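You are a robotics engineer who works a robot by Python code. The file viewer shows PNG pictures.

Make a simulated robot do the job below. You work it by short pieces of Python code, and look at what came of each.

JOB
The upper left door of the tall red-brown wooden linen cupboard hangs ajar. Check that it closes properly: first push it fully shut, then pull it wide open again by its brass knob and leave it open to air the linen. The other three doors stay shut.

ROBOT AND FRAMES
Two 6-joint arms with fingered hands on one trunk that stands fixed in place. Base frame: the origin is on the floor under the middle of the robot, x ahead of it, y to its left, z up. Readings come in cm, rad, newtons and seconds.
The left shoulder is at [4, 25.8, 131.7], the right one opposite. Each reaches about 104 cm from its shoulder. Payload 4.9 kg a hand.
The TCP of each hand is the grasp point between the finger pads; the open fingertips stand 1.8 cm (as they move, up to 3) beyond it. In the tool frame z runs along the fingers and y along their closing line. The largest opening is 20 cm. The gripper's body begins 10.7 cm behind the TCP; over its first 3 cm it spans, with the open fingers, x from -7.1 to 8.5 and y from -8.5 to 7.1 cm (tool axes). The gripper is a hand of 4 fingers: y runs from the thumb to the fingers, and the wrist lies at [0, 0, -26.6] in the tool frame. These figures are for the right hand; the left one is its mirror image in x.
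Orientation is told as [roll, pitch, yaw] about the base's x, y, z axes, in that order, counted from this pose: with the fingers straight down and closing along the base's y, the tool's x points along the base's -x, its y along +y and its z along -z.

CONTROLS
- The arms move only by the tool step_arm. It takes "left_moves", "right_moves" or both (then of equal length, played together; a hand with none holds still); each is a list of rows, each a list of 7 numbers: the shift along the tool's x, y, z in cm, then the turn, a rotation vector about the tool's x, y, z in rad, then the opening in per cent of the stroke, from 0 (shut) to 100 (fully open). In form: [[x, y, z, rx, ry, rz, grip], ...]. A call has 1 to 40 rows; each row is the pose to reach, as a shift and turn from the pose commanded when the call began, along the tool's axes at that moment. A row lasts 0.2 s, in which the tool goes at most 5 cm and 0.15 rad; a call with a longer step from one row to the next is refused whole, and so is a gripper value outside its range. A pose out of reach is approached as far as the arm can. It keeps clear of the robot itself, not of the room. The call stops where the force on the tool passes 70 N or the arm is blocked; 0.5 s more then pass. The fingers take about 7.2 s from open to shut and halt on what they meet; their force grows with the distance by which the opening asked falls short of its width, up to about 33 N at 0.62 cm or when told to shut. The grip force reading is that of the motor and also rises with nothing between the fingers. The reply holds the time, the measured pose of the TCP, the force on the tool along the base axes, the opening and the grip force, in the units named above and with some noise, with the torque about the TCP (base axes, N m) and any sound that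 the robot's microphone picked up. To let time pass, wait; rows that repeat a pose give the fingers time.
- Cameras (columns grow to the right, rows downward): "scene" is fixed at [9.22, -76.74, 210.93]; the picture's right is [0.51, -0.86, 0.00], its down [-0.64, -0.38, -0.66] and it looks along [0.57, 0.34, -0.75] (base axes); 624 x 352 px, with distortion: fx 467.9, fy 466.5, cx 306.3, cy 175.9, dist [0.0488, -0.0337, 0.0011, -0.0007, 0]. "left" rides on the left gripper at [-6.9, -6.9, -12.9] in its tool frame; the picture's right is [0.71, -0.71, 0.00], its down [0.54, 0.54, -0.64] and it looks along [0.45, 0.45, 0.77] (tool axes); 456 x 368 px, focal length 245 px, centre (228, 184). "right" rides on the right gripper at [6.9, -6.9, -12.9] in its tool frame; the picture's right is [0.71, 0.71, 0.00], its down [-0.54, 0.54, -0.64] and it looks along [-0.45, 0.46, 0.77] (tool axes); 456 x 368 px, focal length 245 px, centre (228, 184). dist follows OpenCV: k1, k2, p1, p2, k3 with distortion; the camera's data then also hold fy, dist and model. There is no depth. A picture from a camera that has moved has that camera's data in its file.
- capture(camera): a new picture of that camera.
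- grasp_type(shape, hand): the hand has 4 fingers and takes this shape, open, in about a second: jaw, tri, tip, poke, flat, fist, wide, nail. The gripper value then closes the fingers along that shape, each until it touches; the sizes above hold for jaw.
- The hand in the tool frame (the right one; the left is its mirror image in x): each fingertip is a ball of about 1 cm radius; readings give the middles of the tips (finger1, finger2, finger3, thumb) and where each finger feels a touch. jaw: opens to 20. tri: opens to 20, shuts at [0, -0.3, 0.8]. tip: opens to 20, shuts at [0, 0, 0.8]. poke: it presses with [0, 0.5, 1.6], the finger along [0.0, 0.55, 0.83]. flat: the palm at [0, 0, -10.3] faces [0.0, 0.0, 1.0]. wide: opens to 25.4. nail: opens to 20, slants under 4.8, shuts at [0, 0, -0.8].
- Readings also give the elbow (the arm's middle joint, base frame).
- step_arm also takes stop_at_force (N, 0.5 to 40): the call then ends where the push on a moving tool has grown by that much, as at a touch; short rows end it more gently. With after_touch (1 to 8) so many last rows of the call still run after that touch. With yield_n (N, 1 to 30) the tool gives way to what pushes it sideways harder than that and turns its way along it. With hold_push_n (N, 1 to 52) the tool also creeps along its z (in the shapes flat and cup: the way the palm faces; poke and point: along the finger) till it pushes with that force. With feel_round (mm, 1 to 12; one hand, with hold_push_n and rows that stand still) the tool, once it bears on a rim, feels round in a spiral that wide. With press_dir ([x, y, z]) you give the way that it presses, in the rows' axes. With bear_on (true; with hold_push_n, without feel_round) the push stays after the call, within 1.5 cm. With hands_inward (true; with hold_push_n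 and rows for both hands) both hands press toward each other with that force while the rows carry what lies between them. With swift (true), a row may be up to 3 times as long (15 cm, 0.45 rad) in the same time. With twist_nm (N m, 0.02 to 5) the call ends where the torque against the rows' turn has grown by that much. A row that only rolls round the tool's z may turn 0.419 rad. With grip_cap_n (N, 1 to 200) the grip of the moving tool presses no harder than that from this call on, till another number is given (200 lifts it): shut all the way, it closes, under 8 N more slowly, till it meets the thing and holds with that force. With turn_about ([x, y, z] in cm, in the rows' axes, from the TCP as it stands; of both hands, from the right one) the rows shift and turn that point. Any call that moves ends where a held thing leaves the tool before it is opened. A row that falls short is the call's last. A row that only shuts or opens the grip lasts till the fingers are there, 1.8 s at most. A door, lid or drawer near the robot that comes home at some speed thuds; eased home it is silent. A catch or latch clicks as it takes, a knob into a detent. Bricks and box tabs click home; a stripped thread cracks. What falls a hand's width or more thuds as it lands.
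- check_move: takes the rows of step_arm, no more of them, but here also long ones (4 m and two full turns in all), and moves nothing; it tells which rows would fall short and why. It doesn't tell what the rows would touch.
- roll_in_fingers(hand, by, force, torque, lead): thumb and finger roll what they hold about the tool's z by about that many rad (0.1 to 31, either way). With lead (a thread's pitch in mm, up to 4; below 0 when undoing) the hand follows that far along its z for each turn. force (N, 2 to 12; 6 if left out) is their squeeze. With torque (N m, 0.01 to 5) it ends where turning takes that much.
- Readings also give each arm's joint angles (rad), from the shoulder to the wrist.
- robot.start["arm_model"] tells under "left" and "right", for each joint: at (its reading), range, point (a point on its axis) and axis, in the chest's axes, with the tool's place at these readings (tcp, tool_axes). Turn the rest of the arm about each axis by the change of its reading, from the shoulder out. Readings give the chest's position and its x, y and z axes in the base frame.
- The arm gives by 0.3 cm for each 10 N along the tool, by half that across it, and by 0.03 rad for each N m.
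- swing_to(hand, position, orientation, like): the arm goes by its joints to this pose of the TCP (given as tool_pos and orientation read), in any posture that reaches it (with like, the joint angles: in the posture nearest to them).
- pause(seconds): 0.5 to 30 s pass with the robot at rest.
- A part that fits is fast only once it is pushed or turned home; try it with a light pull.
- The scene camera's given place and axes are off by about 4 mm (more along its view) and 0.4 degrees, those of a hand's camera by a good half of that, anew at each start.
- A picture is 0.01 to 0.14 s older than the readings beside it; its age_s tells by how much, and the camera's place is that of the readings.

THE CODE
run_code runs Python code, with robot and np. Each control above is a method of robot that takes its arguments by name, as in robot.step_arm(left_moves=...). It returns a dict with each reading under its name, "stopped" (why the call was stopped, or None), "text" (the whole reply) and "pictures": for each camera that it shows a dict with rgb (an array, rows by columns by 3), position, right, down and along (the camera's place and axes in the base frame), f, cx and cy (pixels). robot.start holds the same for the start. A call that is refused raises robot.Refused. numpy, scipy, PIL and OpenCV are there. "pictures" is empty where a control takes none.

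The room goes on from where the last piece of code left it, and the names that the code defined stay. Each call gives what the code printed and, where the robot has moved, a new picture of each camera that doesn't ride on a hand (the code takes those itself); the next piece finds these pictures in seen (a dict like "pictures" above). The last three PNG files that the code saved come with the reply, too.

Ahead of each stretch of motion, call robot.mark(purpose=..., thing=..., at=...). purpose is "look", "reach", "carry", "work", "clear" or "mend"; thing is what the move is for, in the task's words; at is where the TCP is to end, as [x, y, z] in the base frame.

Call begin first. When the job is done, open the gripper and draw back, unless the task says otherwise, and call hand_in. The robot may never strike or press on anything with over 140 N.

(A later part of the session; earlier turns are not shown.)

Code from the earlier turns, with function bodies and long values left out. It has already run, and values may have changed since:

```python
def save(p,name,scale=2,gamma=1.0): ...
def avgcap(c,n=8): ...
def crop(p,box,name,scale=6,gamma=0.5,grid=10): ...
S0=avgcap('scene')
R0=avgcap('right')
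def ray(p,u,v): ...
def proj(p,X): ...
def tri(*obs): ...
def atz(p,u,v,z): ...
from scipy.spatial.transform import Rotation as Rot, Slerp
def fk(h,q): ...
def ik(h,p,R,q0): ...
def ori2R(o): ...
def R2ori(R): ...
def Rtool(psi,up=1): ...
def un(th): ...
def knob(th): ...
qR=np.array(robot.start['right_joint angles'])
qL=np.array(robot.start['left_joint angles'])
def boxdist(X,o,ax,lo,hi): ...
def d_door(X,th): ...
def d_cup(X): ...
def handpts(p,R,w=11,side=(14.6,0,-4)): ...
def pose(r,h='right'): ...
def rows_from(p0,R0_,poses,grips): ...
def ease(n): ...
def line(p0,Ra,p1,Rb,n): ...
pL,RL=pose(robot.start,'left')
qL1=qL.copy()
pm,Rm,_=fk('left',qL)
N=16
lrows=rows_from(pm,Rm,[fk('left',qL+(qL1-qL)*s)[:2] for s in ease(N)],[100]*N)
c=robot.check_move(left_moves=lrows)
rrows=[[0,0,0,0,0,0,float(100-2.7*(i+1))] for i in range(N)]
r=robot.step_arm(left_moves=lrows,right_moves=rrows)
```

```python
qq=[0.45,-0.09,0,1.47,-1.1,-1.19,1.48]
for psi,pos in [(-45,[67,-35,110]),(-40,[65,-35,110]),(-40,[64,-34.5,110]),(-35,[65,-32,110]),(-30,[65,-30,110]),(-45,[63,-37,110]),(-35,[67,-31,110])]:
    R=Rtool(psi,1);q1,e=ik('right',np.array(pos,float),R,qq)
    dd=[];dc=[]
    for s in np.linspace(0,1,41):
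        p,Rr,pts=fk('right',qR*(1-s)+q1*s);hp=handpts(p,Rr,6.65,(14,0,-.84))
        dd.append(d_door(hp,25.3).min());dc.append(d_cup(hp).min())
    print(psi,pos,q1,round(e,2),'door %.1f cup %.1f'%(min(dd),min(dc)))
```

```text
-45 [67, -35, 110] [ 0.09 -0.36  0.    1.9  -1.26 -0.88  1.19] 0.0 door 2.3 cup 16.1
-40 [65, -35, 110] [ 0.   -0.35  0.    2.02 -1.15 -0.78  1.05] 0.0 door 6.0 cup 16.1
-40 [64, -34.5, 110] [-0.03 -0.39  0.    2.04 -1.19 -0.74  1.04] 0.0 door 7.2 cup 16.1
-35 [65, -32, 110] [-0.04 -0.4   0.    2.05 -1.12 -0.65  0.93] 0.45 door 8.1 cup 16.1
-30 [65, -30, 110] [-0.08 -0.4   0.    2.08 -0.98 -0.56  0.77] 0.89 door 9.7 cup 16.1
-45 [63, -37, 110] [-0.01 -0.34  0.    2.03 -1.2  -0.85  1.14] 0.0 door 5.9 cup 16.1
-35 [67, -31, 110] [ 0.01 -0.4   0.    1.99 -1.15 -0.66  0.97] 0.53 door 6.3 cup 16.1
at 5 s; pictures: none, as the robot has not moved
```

```python
pos=np.array([65,-33.5,110.]);R=Rtool(-35,1);q1,e=ik('right',pos,R,qq);print(q1,e,R2ori(R))
robot.mark(purpose='reach',thing='upper left door of the linen cupboard',at=pos.tolist())
r=robot.swing_to(hand='right',position=pos.tolist(),orientation=R2ori(R).tolist(),like=q1.tolist());print(r['text'])
R1=avgcap('right');S1=avgcap('scene');save(R1,'r.png',2,0.6)
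```

```text
[-0.04 -0.36  0.    2.06 -1.06 -0.69  0.93] 2.219799331908244e-14 [ 1.57  0.   -2.18]
Traceback (most recent call last):
  File "code11", line 4, in <module>
    r=robot.swing_to(hand='right',position=pos.tolist(),orientation=R2ori(R).tolist(),like=q1.tolist());print(r['text'])
Refused: it found no way there; nothing moved
at 5 s; pictures: scene
```

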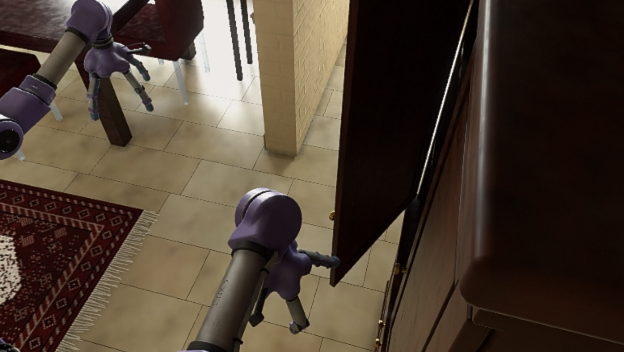

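```python
pR,RR=pose(r)
for psi,pos in [(-35,[65,-33.5,110]),(-20,[66,-33,110]),(-10,[68,-30,112]),(-50,[74,-37,110]),(-55,[77,-44,110]),(-73,[77,-64,110]),(-31,[96,-16,110])]:
    R=Rtool(psi,1);q1,e=ik('right',np.array(pos,float),R,qq)
    c=robot.check_move(right_moves=rows_from(pR,RR,[(np.array(pos,float),R)],[57]))
    print(psi,pos,q1,fk('right',q1)[2][3],'\n   ',c['text'])
```

```text
-35 [65, -33.5, 110] [-0.04 -0.36  0.    2.06 -1.06 -0.69  0.93] [  6.03 -12.72  96.62] 
    right hand would fall short: row 1 (row 1: the arm can't take that pose from this posture; short by 26.8 cm and 1.868 rad; no clear posture reaches the last pose from here; it does with the tool turned by [0.0, 0.0, 0.262] rad about the base axes)
right fingertips at the last pose, as now bent (base frame): [[72.3, -21.5, 110.0], [65.6, -33.9, 116.6], [56.3, -44.5, 110.0], [65.6, -33.9, 103.4]]
-20 [66, -33, 110] [-0.08 -0.1   0.    2.14 -0.52 -0.65  0.66] [  4.34 -22.01  94.39] 
    right hand would fall short: row 1 (row 1: the arm can't take that pose from this posture; short by 27.4 cm and 1.728 rad; another posture of the arm reaches the last pose)
right fingertips at the last pose, as now bent (base frame): [[70.0, -19.5, 110.0], [66.7, -33.2, 116.6], [60.4, -45.8, 110.0], [66.7, -33.2, 103.4]]
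-10 [68, -30, 112] [-0.03 -0.02  0.    2.15 -0.16 -0.65  0.43] [  6.07 -24.94  94.26] 
    right hand would fall short: row 1 (row 1: the arm can't take that pose from this posture; short by 28.3 cm and 1.606 rad; another posture of the arm reaches the last pose)
right fingertips at the last pose, as now bent (base frame): [[69.6, -16.0, 112.0], [68.7, -30.1, 118.6], [64.7, -43.6, 112.0], [68.7, -30.1, 105.4]]
-50 [74, -37, 110] [ 0.32 -0.24  0.    1.62 -1.22 -1.07  1.38] [ 18.74 -16.91  98.35] 
    right hand would fall short: row 1 (row 1: the arm can't take that pose from this posture; short by 29.2 cm and 1.868 rad; no clear posture reaches the last pose from here; it does with the tool turned by [0.0, 0.0, 0.262] rad about the base axes)
right fingertips at the last pose, as now bent (base frame): [[84.2, -27.3, 110.0], [74.5, -37.6, 116.6], [62.7, -45.3, 110.0], [74.5, -37.6, 103.4]]
-55 [77, -44, 110] [ 0.45 -0.08  0.    1.47 -1.09 -1.18  1.48] [ 23.22 -22.82  99.6 ] 
    right hand would fall short: row 1 (row 1: the arm can't take that pose from this posture; short by 30.0 cm and 1.92 rad; another posture of the arm reaches the last pose)
right fingertips at the last pose, as now bent (base frame): [[88.0, -35.2, 110.0], [77.4, -44.6, 116.6], [65.1, -51.3, 110.0], [77.4, -44.6, 103.4]]
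-73 [77, -64, 110] [ 0.69  0.22  0.    1.06 -0.93 -1.39  1.76] [ 29.84 -33.8  105.66] 
    right hand would fall short: row 1 (row 1: the arm can't take that pose from this posture; short by 34.1 cm and 2.217 rad; another posture of the arm reaches the last pose)
right fingertips at the last pose, as now bent (base frame): [[90.1, -59.1, 109.9], [77.2, -64.7, 116.5], [63.4, -67.3, 109.9], [77.2, -64.7, 103.3]]
-31 [96, -16, 110] [ 0.98 -0.33  0.    0.52 -1.53 -0.96  1.88] [ 35.31 -13.86 114.77] 
    right hand would fall short: row 1 (row 1: joint 2, 6 at its end (1 is at the shoulder); short by 41.0 cm and 1.361 rad; another posture of the arm reaches the last pose)
right fingertips at the last pose, as now bent (base frame): [[102.5, -3.5, 110.0], [96.6, -16.3, 116.6], [88.1, -27.5, 110.0], [96.6, -16.3, 103.4]]
at 5 s; pictures: scene
```

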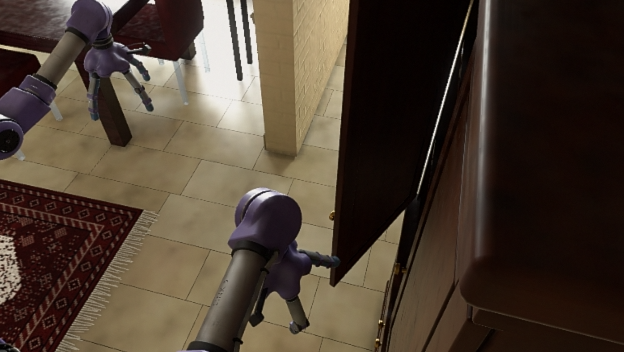

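```python
for psi,pos in [(-20,[66,-33,110]),(-15,[66,-32,110]),(-15,[64,-32,110]),(-20,[64,-34,110]),(-10,[65,-31,110])]:
    R=Rtool(psi,1);q1,e=ik('right',np.array(pos,float),R,qq)
    dd=[];dc=[];zz=[];off=[];p0=fk('right',qR)[0];dl=np.array(pos)-p0
    for s in np.linspace(0,1,41):
        p,Rr,pts=fk('right',qR*(1-s)+q1*s);hp=handpts(p,Rr,6.65,(14,0,-.84))
        dd.append(d_door(hp,25.3).min());dc.append(d_cup(hp).min());zz.append(p[2]);t=np.clip((p-p0)@dl/(dl@dl),0,1);off.append(np.linalg.norm(p-p0-t*dl))
    print(psi,pos,q1,round(e,2),'door %.1f cup %.1f zmin %.1f off %.1f'%(min(dd),min(dc),min(zz),max(off)))
    print('    ',robot.check_move(right_moves=rows_from(pR,RR,[(np.array(pos,float),R)],[57]))['text'].split('\n')[0][-80:])
```

```text
-20 [66, -33, 110] [-0.08 -0.1   0.    2.14 -0.52 -0.65  0.66] 0.0 door 8.4 cup 16.1 zmin 110.0 off 15.1
     hort by 27.4 cm and 1.728 rad; another posture of the arm reaches the last pose)
-15 [66, -32, 110] [-0.1  -0.04  0.    2.16 -0.36 -0.62  0.58] 0.0 door 8.5 cup 16.1 zmin 110.0 off 15.1
     hort by 27.6 cm and 1.676 rad; another posture of the arm reaches the last pose)
-15 [64, -32, 110] [-0.15 -0.04  0.    2.21 -0.36 -0.62  0.57] 0.0 door 10.1 cup 16.1 zmin 110.0 off 15.5
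     short by 26.9 cm and 1.71 rad; another posture of the arm reaches the last pose)
-20 [64, -34, 110] [-0.13 -0.05  0.    2.19 -0.5  -0.66  0.7 ] 0.0 door 9.5 cup 16.1 zmin 110.0 off 15.9
     hort by 26.1 cm and 1.745 rad; another posture of the arm reaches the last pose)
-10 [65, -31, 110] [-0.14  0.03  0.    2.2  -0.21 -0.61  0.51] 0.0 door 9.2 cup 16.1 zmin 110.0 off 15.2
     hort by 27.5 cm and 1.641 rad; another posture of the arm reaches the last pose)
at 5 s; pictures: scene
```

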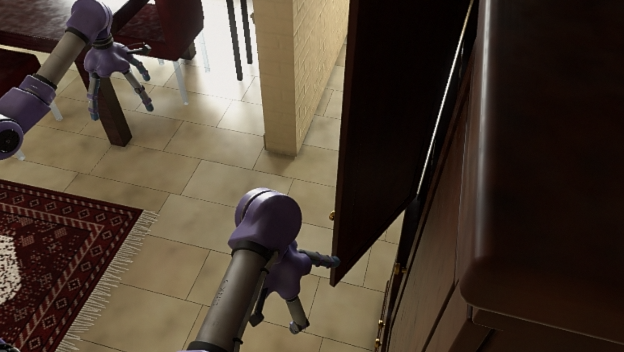

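```python
pos=np.array([66,-33,110.]);R=Rtool(-20,1);q1,e=ik('right',pos,R,qq);print(q1,e,R2ori(R))
robot.mark(purpose='reach',thing='upper left door of the linen cupboard',at=pos.tolist())
r=robot.swing_to(hand='right',position=pos.tolist(),orientation=R2ori(R).tolist(),like=q1.tolist());print(r['text'])
R1=avgcap('right');S1=avgcap('scene');save(R1,'r.png',2,0.6)
```

```text
[-0.08 -0.1   0.    2.14 -0.52 -0.65  0.66] 4.527460736688625e-14 [ 1.57  0.   -1.92]
Traceback (most recent call last):
  File "code14", line 4, in <module>
    r=robot.swing_to(hand='right',position=pos.tolist(),orientation=R2ori(R).tolist(),like=q1.tolist());print(r['text'])
Refused: it found no way there; nothing moved
at 5 s; pictures: scene
```

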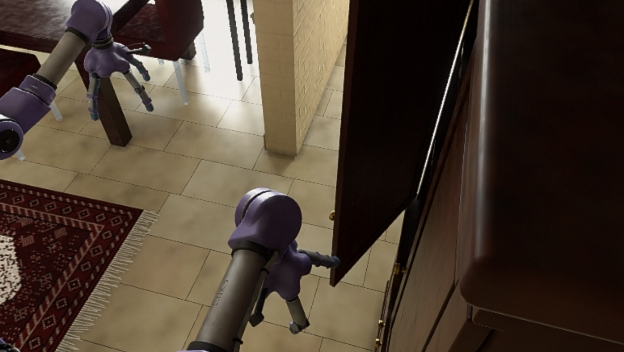

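```python
def jpath(qs,N):
    from scipy.interpolate import CubicSpline
    qs=np.array(qs);cs=CubicSpline(np.linspace(0,1,len(qs)),qs)
    return [cs(s) for s in ease(N)]
def stepsz(poses,p0,Ra):
    a=[];b=[]
    for p,R in poses:
        a.append(np.linalg.norm(p-p0));b.append(Rot.from_matrix(Ra.T@R).magnitude());p0,Ra=p,R
    return max(a),max(b)
pm,Rm,_=fk('right',qR)
for N in [30,36,40]:
    Q=jpath([qR,q1],N);poses=[fk('right',q)[:2] for q in Q]
    print(N,stepsz(poses,pm,Rm))
    rows=rows_from(pm,Rm,poses,np.linspace(57,28,N))
    print(robot.check_move(right_moves=rows)['text'])
print(max(np.linalg.norm(fk('right',qR+(q1-qR)*s)[0]-(pm+(pos-pm)*s)) for s in np.linspace(0,1,41)))
```

```text
30 (np.float64(3.1810906149147335), 0.1643926024577623)
every row is in reach
right fingertips at the last pose, as now bent (base frame): [[70.0, -19.6, 110.0], [66.7, -33.3, 116.6], [60.4, -45.9, 110.0], [66.7, -33.3, 103.4]]
36 (np.float64(2.6599745978916127), 0.13705200050592536)
every row is in reach
right fingertips at the last pose, as now bent (base frame): [[70.0, -19.6, 110.0], [66.7, -33.3, 116.6], [60.4, -45.9, 110.0], [66.7, -33.3, 103.4]]
40 (np.float64(2.3918574139442215), 0.12332232434923125)
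every row is in reach
right fingertips at the last pose, as now bent (base frame): [[70.0, -19.6, 110.0], [66.7, -33.3, 116.6], [60.4, -45.9, 110.0], [66.7, -33.3, 103.4]]
18.00332879619566
at 5 s; pictures: scene
```

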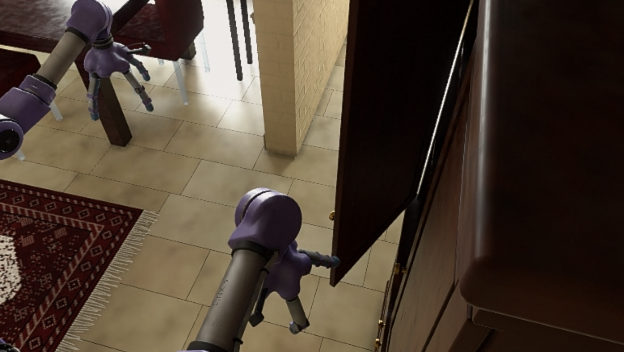

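```python
done=False
for psi,pos in [(-15,[66,-33,110]),(-10,[66,-33,111]),(-10,[64,-36,112]),(0,[64,-33,113]),(0,[60,-35,114])]:
    pos=np.array(pos,float);R=Rtool(psi,1);q1,e=ik('right',pos,R,qq)
    dd=[];off=[];dl=pos-pm
    for s in np.linspace(0,1,41):
        p,Rr,pts=fk('right',qR*(1-s)+q1*s);hp=handpts(p,Rr,6.65,(14,0,-.84));dd.append(d_door(hp,25.3).min());off.append(np.linalg.norm(p-pm-s*dl))
    print(psi,pos,q1,round(e,2),'door %.1f off %.1f'%(min(dd),max(off)))
    if min(dd)<6: continue
    robot.mark(purpose='reach',thing='upper left door of the linen cupboard',at=pos.tolist())
    try:
        r=robot.swing_to(hand='right',position=pos.tolist(),orientation=R2ori(R).tolist(),like=q1.tolist());print(r['text']);done=True;break
    except robot.Refused as ex: print('   ',ex)
if done:
    R1=avgcap('right');S1=avgcap('scene');save(R1,'r.png',2,0.6)
```

```text
-15 [ 66. -33. 110.] [-0.1   0.02  0.    2.16 -0.35 -0.64  0.63] 0.0 door 8.1 off 17.9
    it found no way there; nothing moved
-10 [ 66. -33. 111.] [-0.1   0.15  0.    2.18 -0.19 -0.66  0.63] 0.0 door 7.8 off 18.0
    it found no way there; nothing moved
-10 [ 64. -36. 112.] [-0.16  0.38  0.    2.24 -0.2  -0.72  0.89] 0.0 door 7.9 off 19.1
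    it found no way there; nothing moved
0 [ 64. -33. 113.] [-0.17  0.52  0.    2.26 -0.   -0.63  0.81] 0.0 door 8.0 off 18.0
    it found no way there; nothing moved
0 [ 60. -35. 114.] [-0.35  0.94  0.    2.36 -0.29 -0.74  1.5 ] 0.0 door 10.1 off 18.3
t: 11.9
left_tool_pos: [79.22, 32.12, 119.44]
left_orientation: [0.009, 0.006, 0.03]
left_wrist_force: [0.0, -1.2, -0.7]
left_wrist_torque: [-0.04, 0.02, 0.02]
left_gripper_width: 19.98
left_gripper_force: 0.1
left_shape: jaw
left_fingertips: [[-11.02, -0.02, 0.78], [0.04, 11.03, 0.76], [11.0, 0.01, 0.77], [0.08, -11.08, 0.85]]
left_joint angles: [1.567, 0.08, 0.0, 0.37, 0.998, -2.529, 2.525]
left_elbow: [41.14, 28.72, 134.93]
right_tool_pos: [60.0, -34.97, 114.03]
right_orientation: [1.573, 0.006, -1.57]
right_wrist_force: [0.6, -0.9, 0.4]
right_wrist_torque: [-0.01, 0.02, 0.0]
right_gripper_width: 11.31
right_gripper_force: 0.1
right_shape: tip
right_fingertips: [[14.61, 0.0, -1.41], [0.03, 6.64, 0.9], [-14.62, 0.07, -1.44], [-0.03, -6.62, 0.75]]
right_joint angles: [-0.742, 2.211, 0.0, 2.358, 2.077, 1.593, -1.091]
right_elbow: [21.62, -55.69, 146.12]
chest position: [0.1, 0.03, 131.66]
chest axes: [[1.0, 0.0, -0.0002], [0.0, 1.0, -0.0002], [0.0002, 0.0002, 1.0]]
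at 12 s; pictures: scene, r.png
```

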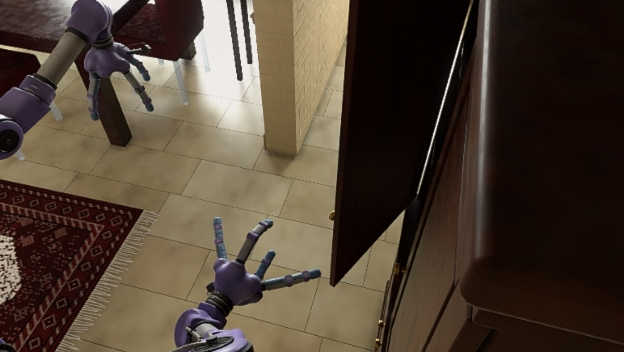

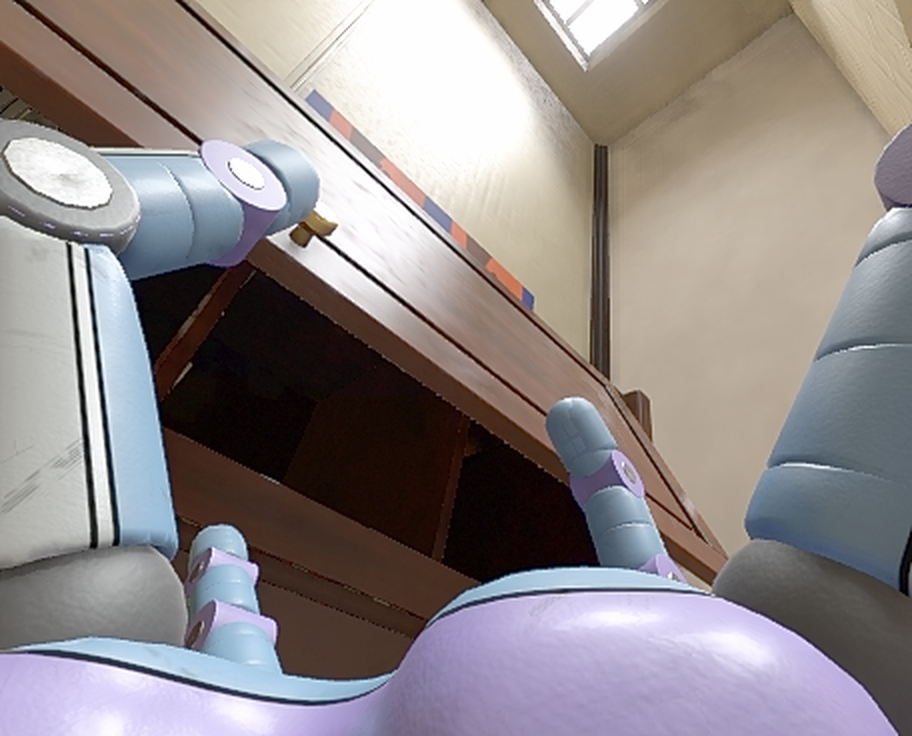

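```python
q2_=np.array(r['right_joint angles']);pos=np.array([60,-35,114.])
for s in np.linspace(0,1,11):
    p,Rr,pts=fk('right',qR*(1-s)+q2_*s);hp=handpts(p,Rr,6.65,(14,0,-.84));dl=pos-pm;t=np.clip((p-pm)@dl/(dl@dl),0,1)
    print('  %.1f'%s,p,'wrist',pts[5],'elb',pts[3],'door %.1f cup %.1f off %.1f %.1f'%(d_door(hp,25.3).min(),d_cup(hp).min(),np.linalg.norm(p-pm-t*dl),np.linalg.norm(p-pm-s*dl)))
print(fk('right',q2_)[0])
pos=np.array([73,-37,110.]);R=Rtool(-33,1);q3,e=ik('right',pos,R,[0.2,-0.1,0,1.8,1.8,0.8,-2.5]);print(q3,e)
for s in np.linspace(0,1,11):
    p,Rr,pts=fk('right',q2_*(1-s)+q3*s);hp=handpts(p,Rr,6.65,(14.6,0,-1.4))
    print('  %.1f'%s,p,Rr[:,2],'wrist',pts[5],'elb',pts[3],'door %.1f cup %.1f'%(d_door(hp,25.3).min(),d_cup(hp).min()))
crop(R1,(125,85,195,145),'a.png',14,0.8,5)
save(R0,'b.png',2,0.5)
```

```text
0.0 [ 43.3  -49.18 126.42] wrist [ 43.3  -49.18 152.99] elb [  4.2  -57.21 152.09] door 20.0 cup 16.1 off 0.0 0.0
  0.1 [ 39.55 -39.01 123.91] wrist [ 44.62 -47.58 148.55] elb [  6.02 -57.07 152.22] door 22.2 cup 27.8 off 10.2 10.4
  0.2 [ 36.18 -30.   124.94] wrist [ 45.39 -46.02 144.04] elb [  7.85 -56.93 152.18] door 31.1 cup 32.1 off 19.4 19.4
  0.3 [ 34.53 -22.93 128.63] wrist [ 45.59 -44.48 139.54] elb [  9.7  -56.78 151.97] door 32.7 cup 35.0 off 26.6 26.6
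  0.4 [ 35.48 -18.33 133.52] wrist [ 45.25 -42.99 135.12] elb [ 11.54 -56.64 151.59] door 33.3 cup 37.2 off 31.4 31.5
  0.5 [ 39.19 -16.44 137.84] wrist [ 44.38 -41.54 130.85] elb [ 13.36 -56.49 151.05] door 33.5 cup 38.6 off 33.4 33.5
  0.6 [ 45.04 -17.12 139.94] wrist [ 43.02 -40.13 126.81] elb [ 15.14 -56.35 150.33] door 30.6 cup 39.4 off 32.5 32.6
  0.7 [ 51.74 -20.   138.61] wrist [ 41.2  -38.77 123.04] elb [ 16.86 -56.2  149.46] door 21.7 cup 39.6 off 28.5 28.6
  0.8 [ 57.57 -24.44 133.41] wrist [ 38.97 -37.46 119.61] elb [ 18.51 -56.05 148.42] door 13.8 cup 32.5 off 21.6 21.6
  0.9 [ 60.81 -29.7  124.78] wrist [ 36.39 -36.2  116.56] elb [ 20.08 -55.9  147.22] door 11.0 cup 25.6 off 11.9 11.9
  1.0 [ 60.08 -34.99 113.96] wrist [ 33.51 -34.99 113.94] elb [ 21.55 -55.74 145.88] door 15.3 cup 21.3 off 0.1 0.1
[ 60.08 -34.99 113.96]
[ 0.17 -0.11  0.    1.85  1.87  0.8  -2.53] 2.296916198435674e-13
  0.0 [ 60.08 -34.99 113.96] [ 1. -0.  0.] wrist [ 33.51 -34.99 113.94] elb [ 21.55 -55.74 145.88] door 15.9 cup 20.8
  0.1 [ 61.28 -40.7  117.05] [ 0.99 -0.11  0.09] wrist [ 34.99 -37.75 114.58] elb [ 15.65 -60.07 141.45] door 13.1 cup 15.7
  0.2 [ 61.57 -46.13 118.95] [ 0.96 -0.22  0.16] wrist [ 36.03 -40.21 114.63] elb [ 10.31 -62.56 135.44] door 11.2 cup 11.2
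  0.3 [ 61.33 -50.85 119.48] [ 0.92 -0.33  0.21] wrist [ 36.85 -42.09 114.  ] elb [  6.04 -63.07 128.29] door 12.0 cup 7.8
  0.4 [ 61.   -54.43 118.67] [ 0.88 -0.43  0.22] wrist [ 37.7  -43.1  112.75] elb [  3.19 -61.58 120.56] door 10.0 cup 5.5
  0.5 [ 61.01 -56.48 116.75] [ 0.83 -0.51  0.21] wrist [ 38.83 -43.   111.09] elb [  1.95 -58.17 112.91] door 7.7 cup 4.6
  0.6 [ 61.73 -56.69 114.15] [ 0.8  -0.57  0.18] wrist [ 40.41 -41.59 109.32] elb [  2.3  -53.02 105.97] door 6.0 cup 5.0
  0.7 [ 63.37 -54.85 111.46] [ 0.78 -0.6   0.14] wrist [ 42.52 -38.79 107.87] elb [  4.05 -46.41 100.37] door 5.0 cup 6.8
  0.8 [ 65.97 -50.88 109.4 ] [ 0.79 -0.61  0.08] wrist [ 45.1  -34.58 107.2 ] elb [  6.84 -38.69  96.59] door 7.5 cup 10.0
  0.9 [ 69.33 -44.85 108.69] [ 0.8  -0.59  0.03] wrist [ 47.96 -29.09 107.78] elb [ 10.17 -30.28  94.97] door 4.7 cup 14.6
  1.0 [ 73. -37. 110.] [ 0.84 -0.54 -0.  ] wrist [ 50.72 -22.53 110.  ] elb [ 13.48 -21.63  95.64] door 8.6 cup 20.6
at 12 s; pictures: a.png, b.png
```

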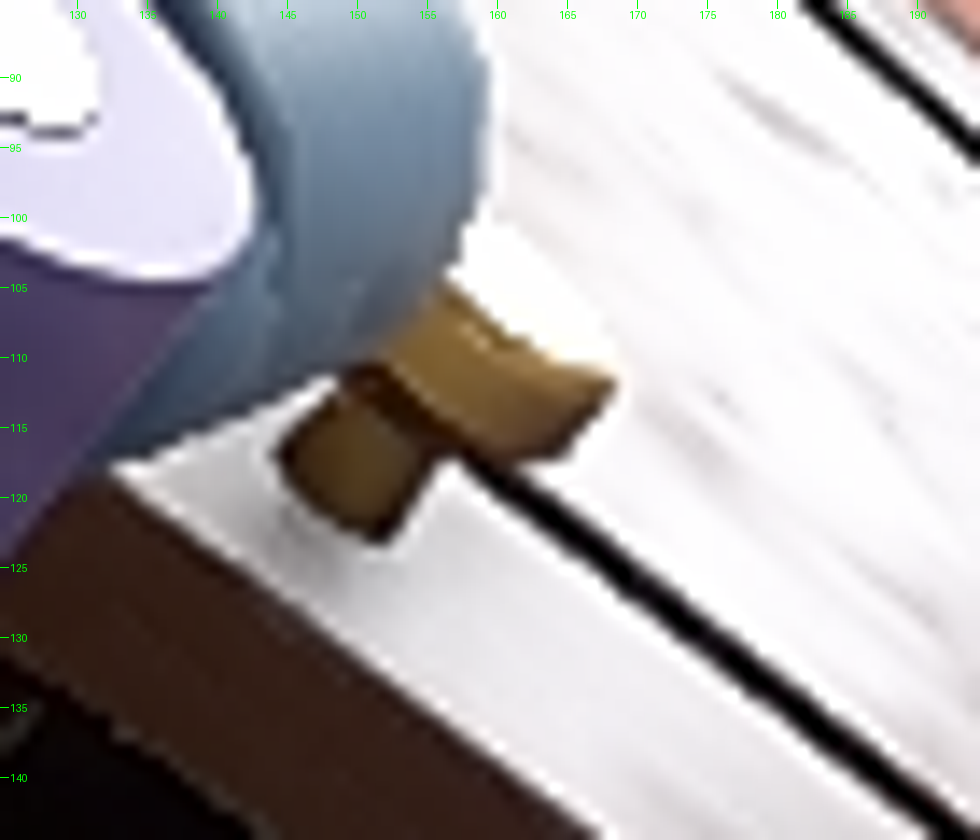

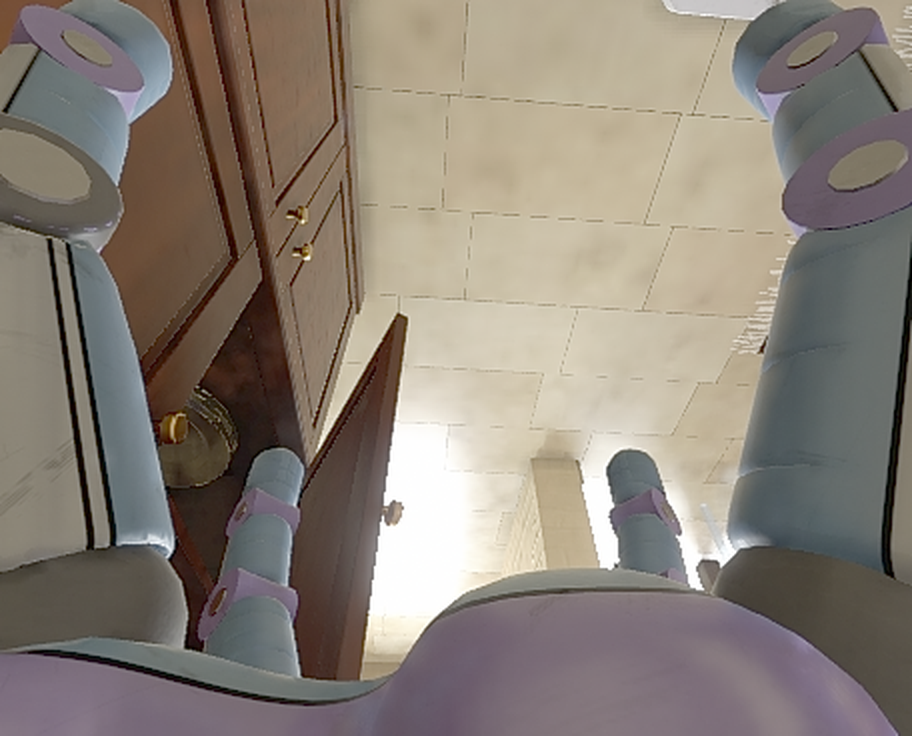

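```python
pos=np.array([60,-35,114.]);R=Rtool(0,1);q3,e=ik('right',pos,R,[-0.35,0.94,0,2.36,2.47,0.74,-2.0]);print(q3,e)
dd=[]
for s in np.linspace(0,1,11):
    p,Rr,pts=fk('right',q2_*(1-s)+q3*s);hp=handpts(p,Rr,6.65,(14.6,0,-1.4));dd.append(min(d_door(hp,25.3).min(),d_cup(hp).min()))
    print('  %.1f'%s,p,Rr[:,2],'wrist',pts[5],'elb',pts[3],'door %.1f cup %.1f'%(d_door(hp,25.3).min(),d_cup(hp).min()))
print('knob',tri((S0,332,215),(R0,196.5,256),(R1,158.7,109.3)))
if min(dd)>8 and e<0.01:
    robot.mark(purpose='reach',thing='upper left door of the linen cupboard',at=pos.tolist())
    try:
        r=robot.swing_to(hand='right',position=pos.tolist(),orientation=R2ori(R).tolist(),like=q3.tolist());print(r['text'])
    except robot.Refused as ex: print('   ',ex)
```

```text
[-0.35  0.94  0.    2.36  2.47  0.74 -2.02] 6.748147590556953e-13
  0.0 [ 60.08 -34.99 113.96] [ 1. -0.  0.] wrist [ 33.51 -34.99 113.94] elb [ 21.55 -55.74 145.88] door 15.9 cup 20.8
  0.1 [ 59.94 -36.99 113.73] [ 1.   -0.05 -0.02] wrist [ 33.4  -35.77 114.19] elb [ 18.42 -58.32 143.53] door 16.7 cup 19.2
  0.2 [ 59.72 -38.54 113.35] [ 1.   -0.08 -0.04] wrist [ 33.26 -36.39 114.34] elb [ 15.31 -60.38 140.74] door 16.0 cup 18.0
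  0.3 [ 59.5  -39.6  112.89] [ 0.99 -0.1  -0.06] wrist [ 33.11 -36.84 114.4 ] elb [ 12.33 -61.88 137.54] door 15.6 cup 17.1
  0.4 [ 59.31 -40.17 112.42] [ 0.99 -0.12 -0.07] wrist [ 32.99 -37.12 114.38] elb [  9.54 -62.8  133.99] door 15.5 cup 16.7
  0.5 [ 59.19 -40.26 112.02] [ 0.99 -0.11 -0.09] wrist [ 32.9  -37.21 114.31] elb [  7.   -63.13 130.17] door 15.4 cup 16.6
  0.6 [ 59.17 -39.89 111.78] [ 0.99 -0.1  -0.09] wrist [ 32.86 -37.12 114.21] elb [  4.78 -62.86 126.15] door 15.6 cup 16.9
  0.7 [ 59.26 -39.11 111.78] [ 0.99 -0.09 -0.09] wrist [ 32.89 -36.84 114.1 ] elb [  2.91 -61.99 122.03] door 15.8 cup 17.5
  0.8 [ 59.44 -37.98 112.12] [ 1.   -0.06 -0.07] wrist [ 32.99 -36.39 114.01] elb [  1.44 -60.55 117.89] door 16.3 cup 18.4
  0.9 [ 59.7  -36.58 112.84] [ 1.   -0.03 -0.04] wrist [ 33.17 -35.78 113.97] elb [  0.38 -58.55 113.83] door 16.9 cup 19.5
  1.0 [ 60. -35. 114.] [ 1.  0. -0.] wrist [ 33.43 -35.   114.  ] elb [ -0.27 -56.02 109.94] door 16.0 cup 20.8
knob (array([ 77.79, -43.94, 109.87]), [0.23, 0.06, 0.2])
t: 12.3
left_tool_pos: [79.2, 32.12, 119.44]
left_orientation: [0.01, 0.005, 0.031]
left_wrist_force: [0.5, 0.3, 0.0]
left_wrist_torque: [0.02, -0.01, -0.03]
left_gripper_width: 19.98
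left_gripper_force: 0.1
left_shape: jaw
left_fingertips: [[-11.02, -0.02, 0.78], [0.04, 11.03, 0.76], [11.0, 0.01, 0.77], [0.08, -11.08, 0.85]]
left_joint angles: [1.567, 0.08, 0.0, 0.37, 0.998, -2.529, 2.525]
left_elbow: [41.14, 28.72, 134.93]
right_tool_pos: [59.99, -34.97, 114.04]
right_orientation: [1.573, 0.006, -1.57]
right_wrist_force: [-0.2, -0.8, 0.2]
right_wrist_torque: [0.01, -0.01, -0.04]
right_gripper_width: 11.31
right_gripper_force: 0.1
right_shape: tip
right_fingertips: [[14.61, 0.0, -1.41], [0.03, 6.64, 0.9], [-14.62, 0.07, -1.44], [-0.03, -6.62, 0.75]]
right_joint angles: [-0.742, 2.213, 0.0, 2.358, 2.079, 1.595, -1.091]
right_elbow: [21.62, -55.69, 146.12]
chest position: [0.08, 0.01, 131.66]
chest axes: [[1.0, 0.0, 0.0], [0.0, 1.0, -0.0001], [0.0, 0.0001, 1.0]]
at 12 s; pictures: scene
```

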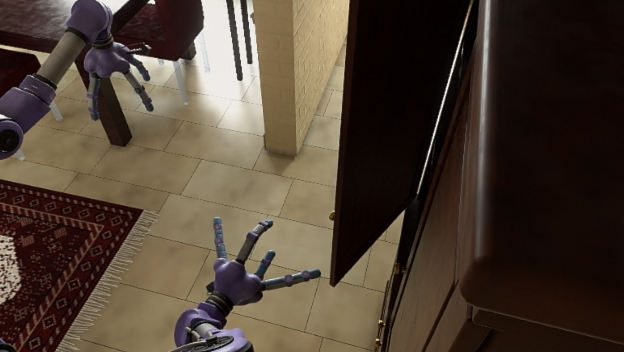

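```python
from scipy.optimize import minimize
def cam_of(h,p,R):
    s=1 if h=='right' else -1
    d=dict(position=p+R@np.array([6.9*s,-6.9,-12.9]),right=R@np.array([0.707,0.707*s,0]),down=R@np.array([-0.542*s,0.542,-0.643]),along=R@np.array([-0.454*s,0.454,0.766]),f=245.3,cx=228,cy=184)
    return d
qLn=np.array(r['left_joint angles'])
T=np.array([[7,-72,0],[7,-72,90.]])
def mk(x):
    q=qLn.copy();q[4:]=x;return q
def cons(x):
    p,R,_=fk('left',mk(x));c=cam_of('left',p,R);X=T-c['position'];X/=np.linalg.norm(X,axis=1)[:,None]
    a=X@c['along'];u=X@c['right'];v=X@c['down']
    return np.r_[0.42*a-u,0.42*a+u,0.25*a-v,0.6*a+v]
s=minimize(lambda x:np.sum((x-qLn[4:])**2),qLn[4:],constraints={'type':'ineq','fun':cons},bounds=[(-2.7,2.7),(-2.7,2.7),(-2.85,2.85)])
qL2=mk(s.x);print(s.success,qLn,qL2);p,R,_=fk('left',qL2);print(p,R[:,2],proj(cam_of('left',p,R),T))
pm,Rm,_=fk('left',qLn)
for N in range(6,30):
    poses=[fk('left',qLn+(qL2-qLn)*s)[:2] for s in ease(N)];a,b=stepsz(poses,pm,Rm)
    if a<4.8 and b<0.145:break
print(N);lrows=rows_from(pm,Rm,poses,[100]*N);print(robot.check_move(left_moves=lrows)['text'])
```

```text
True [ 1.57  0.08  0.    0.37  1.   -2.53  2.52] [ 1.57  0.08  0.    0.37  1.61 -1.99  2.85]
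[ 85.35  10.7  130.99] [ 0.22 -0.8  -0.56] [[214.39 202.81]
 [331.03 216.34]]
12
every row is in reach
left fingertips at the last pose, as now bent (base frame): [[95.4, 14.2, 128.8], [81.6, 15.3, 121.8], [75.4, 5.9, 132.6], [89.3, 4.9, 139.6]]
at 12 s; pictures: scene
```

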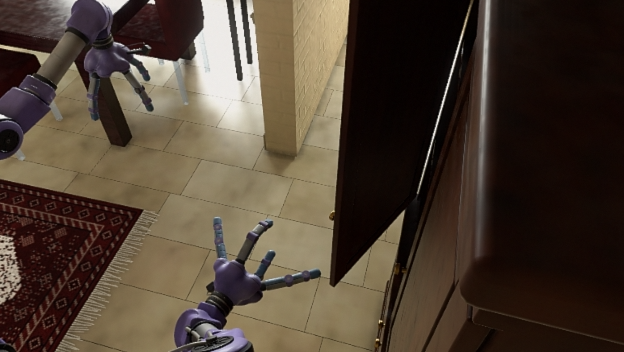

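```python
qL2[1]=0.2
for N in range(6,30):
    poses=[fk('left',qLn+(qL2-qLn)*s)[:2] for s in ease(N)];a,b=stepsz(poses,pm,Rm)
    if a<4.8 and b<0.145:break
p,R,_=fk('left',qL2);print(N,p,proj(cam_of('left',p,R),T))
lrows=rows_from(pm,Rm,poses,[100]*N);c=robot.check_move(left_moves=lrows);print(c['text'])
if 'every row' in c['text']:
    robot.mark(purpose='look',thing='room beside the right elbow, next to the linen cupboard',at=p.tolist())
    r=robot.step_arm(left_moves=lrows);print(r['stopped'],r['left_tool_pos'],r['left_joint angles'])
    L1=avgcap('left');save(L1,'l.png',3,0.6)
    print(proj(L1,[[7,-72,0],[7,-72,60],[7,-72,130],[26.8,-80,0]]))
```

```text
12 [ 86.57  20.54 130.98] [[220.39 214.88]
 [335.89 234.05]]
every row is in reach
left fingertips at the last pose, as now bent (base frame): [[96.1, 25.3, 128.8], [82.3, 24.6, 121.8], [77.3, 14.6, 132.6], [91.2, 15.2, 139.6]]
None [86.44, 20.57, 131.15] [1.548, 0.201, 0.0, 0.41, 1.614, -2.002, 2.873]
[[220.67 215.88]
 [286.51 226.8 ]
 [435.51 251.5 ]
 [219.11 188.96]]
at 15 s; pictures: scene, l.png
```

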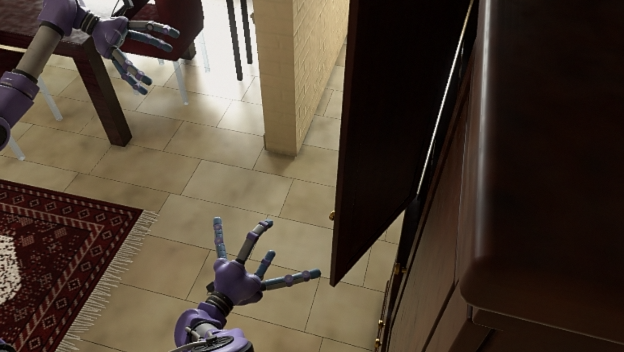

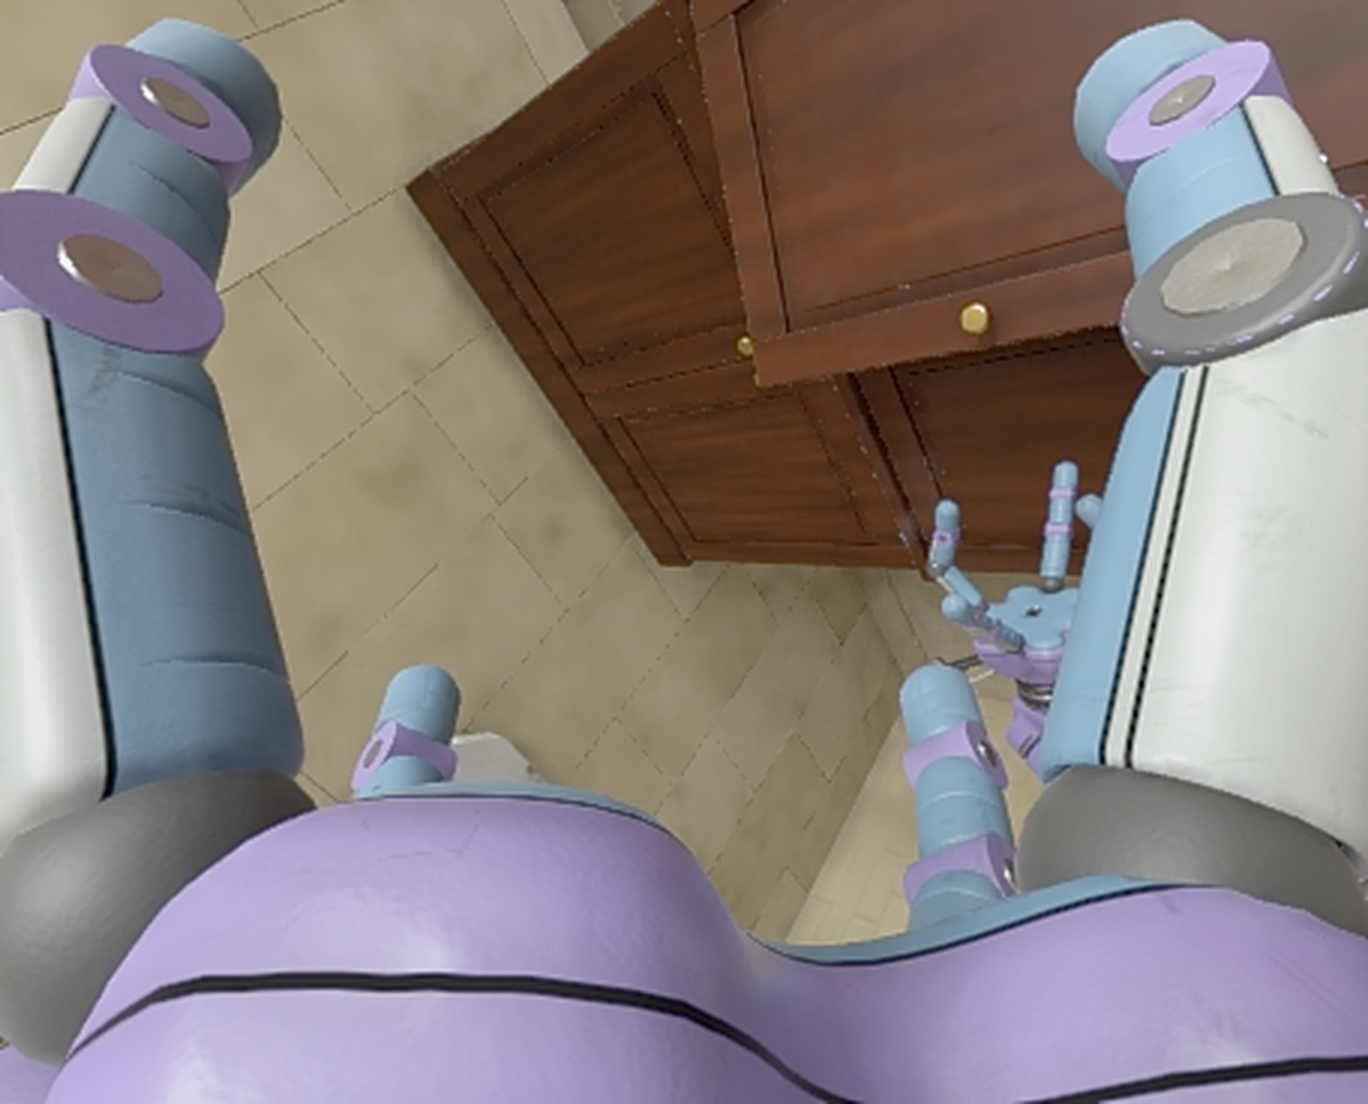

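```python
crop(L1,(215,0,385,140),'a.png',7,0.55,10)
print('knob',tri((S0,332,215),(R0,196.5,256),(R1,158.7,109.3),(L1,324.5,105.7)))
print('corner',tri((S0,329.3,283.7),(R0,203.3,158.7),(L1,253,128)))
for z in [77.5,78,78.5]: print('hinge-side corner',atz(L1,232.5,10,z),atz(L1,253,128,z))
print('base corners',atz(L1,135,62,0),atz(L1,219.5,188,0))
crop(R1,(0,0,370,310),'b.png',4,0.7,20)
```

```text
knob (array([ 78.2 , -43.92, 109.61]), [0.36, 0.07, 0.37, 0.36])
corner (array([ 75.26, -45.98,  78.42]), [0.33, 0.24, 0.32])
hinge-side corner [117.94 -55.31  77.5 ] [ 75.26 -47.37  77.5 ]
hinge-side corner [117.73 -54.65  78.  ] [ 75.38 -46.77  78.  ]
hinge-side corner [117.53 -54.    78.5 ] [ 75.5  -46.18  78.5 ]
base corners [124.82 -54.79   0.  ] [ 27.26 -80.71   0.  ]
at 15 s; pictures: a.png, b.png
```

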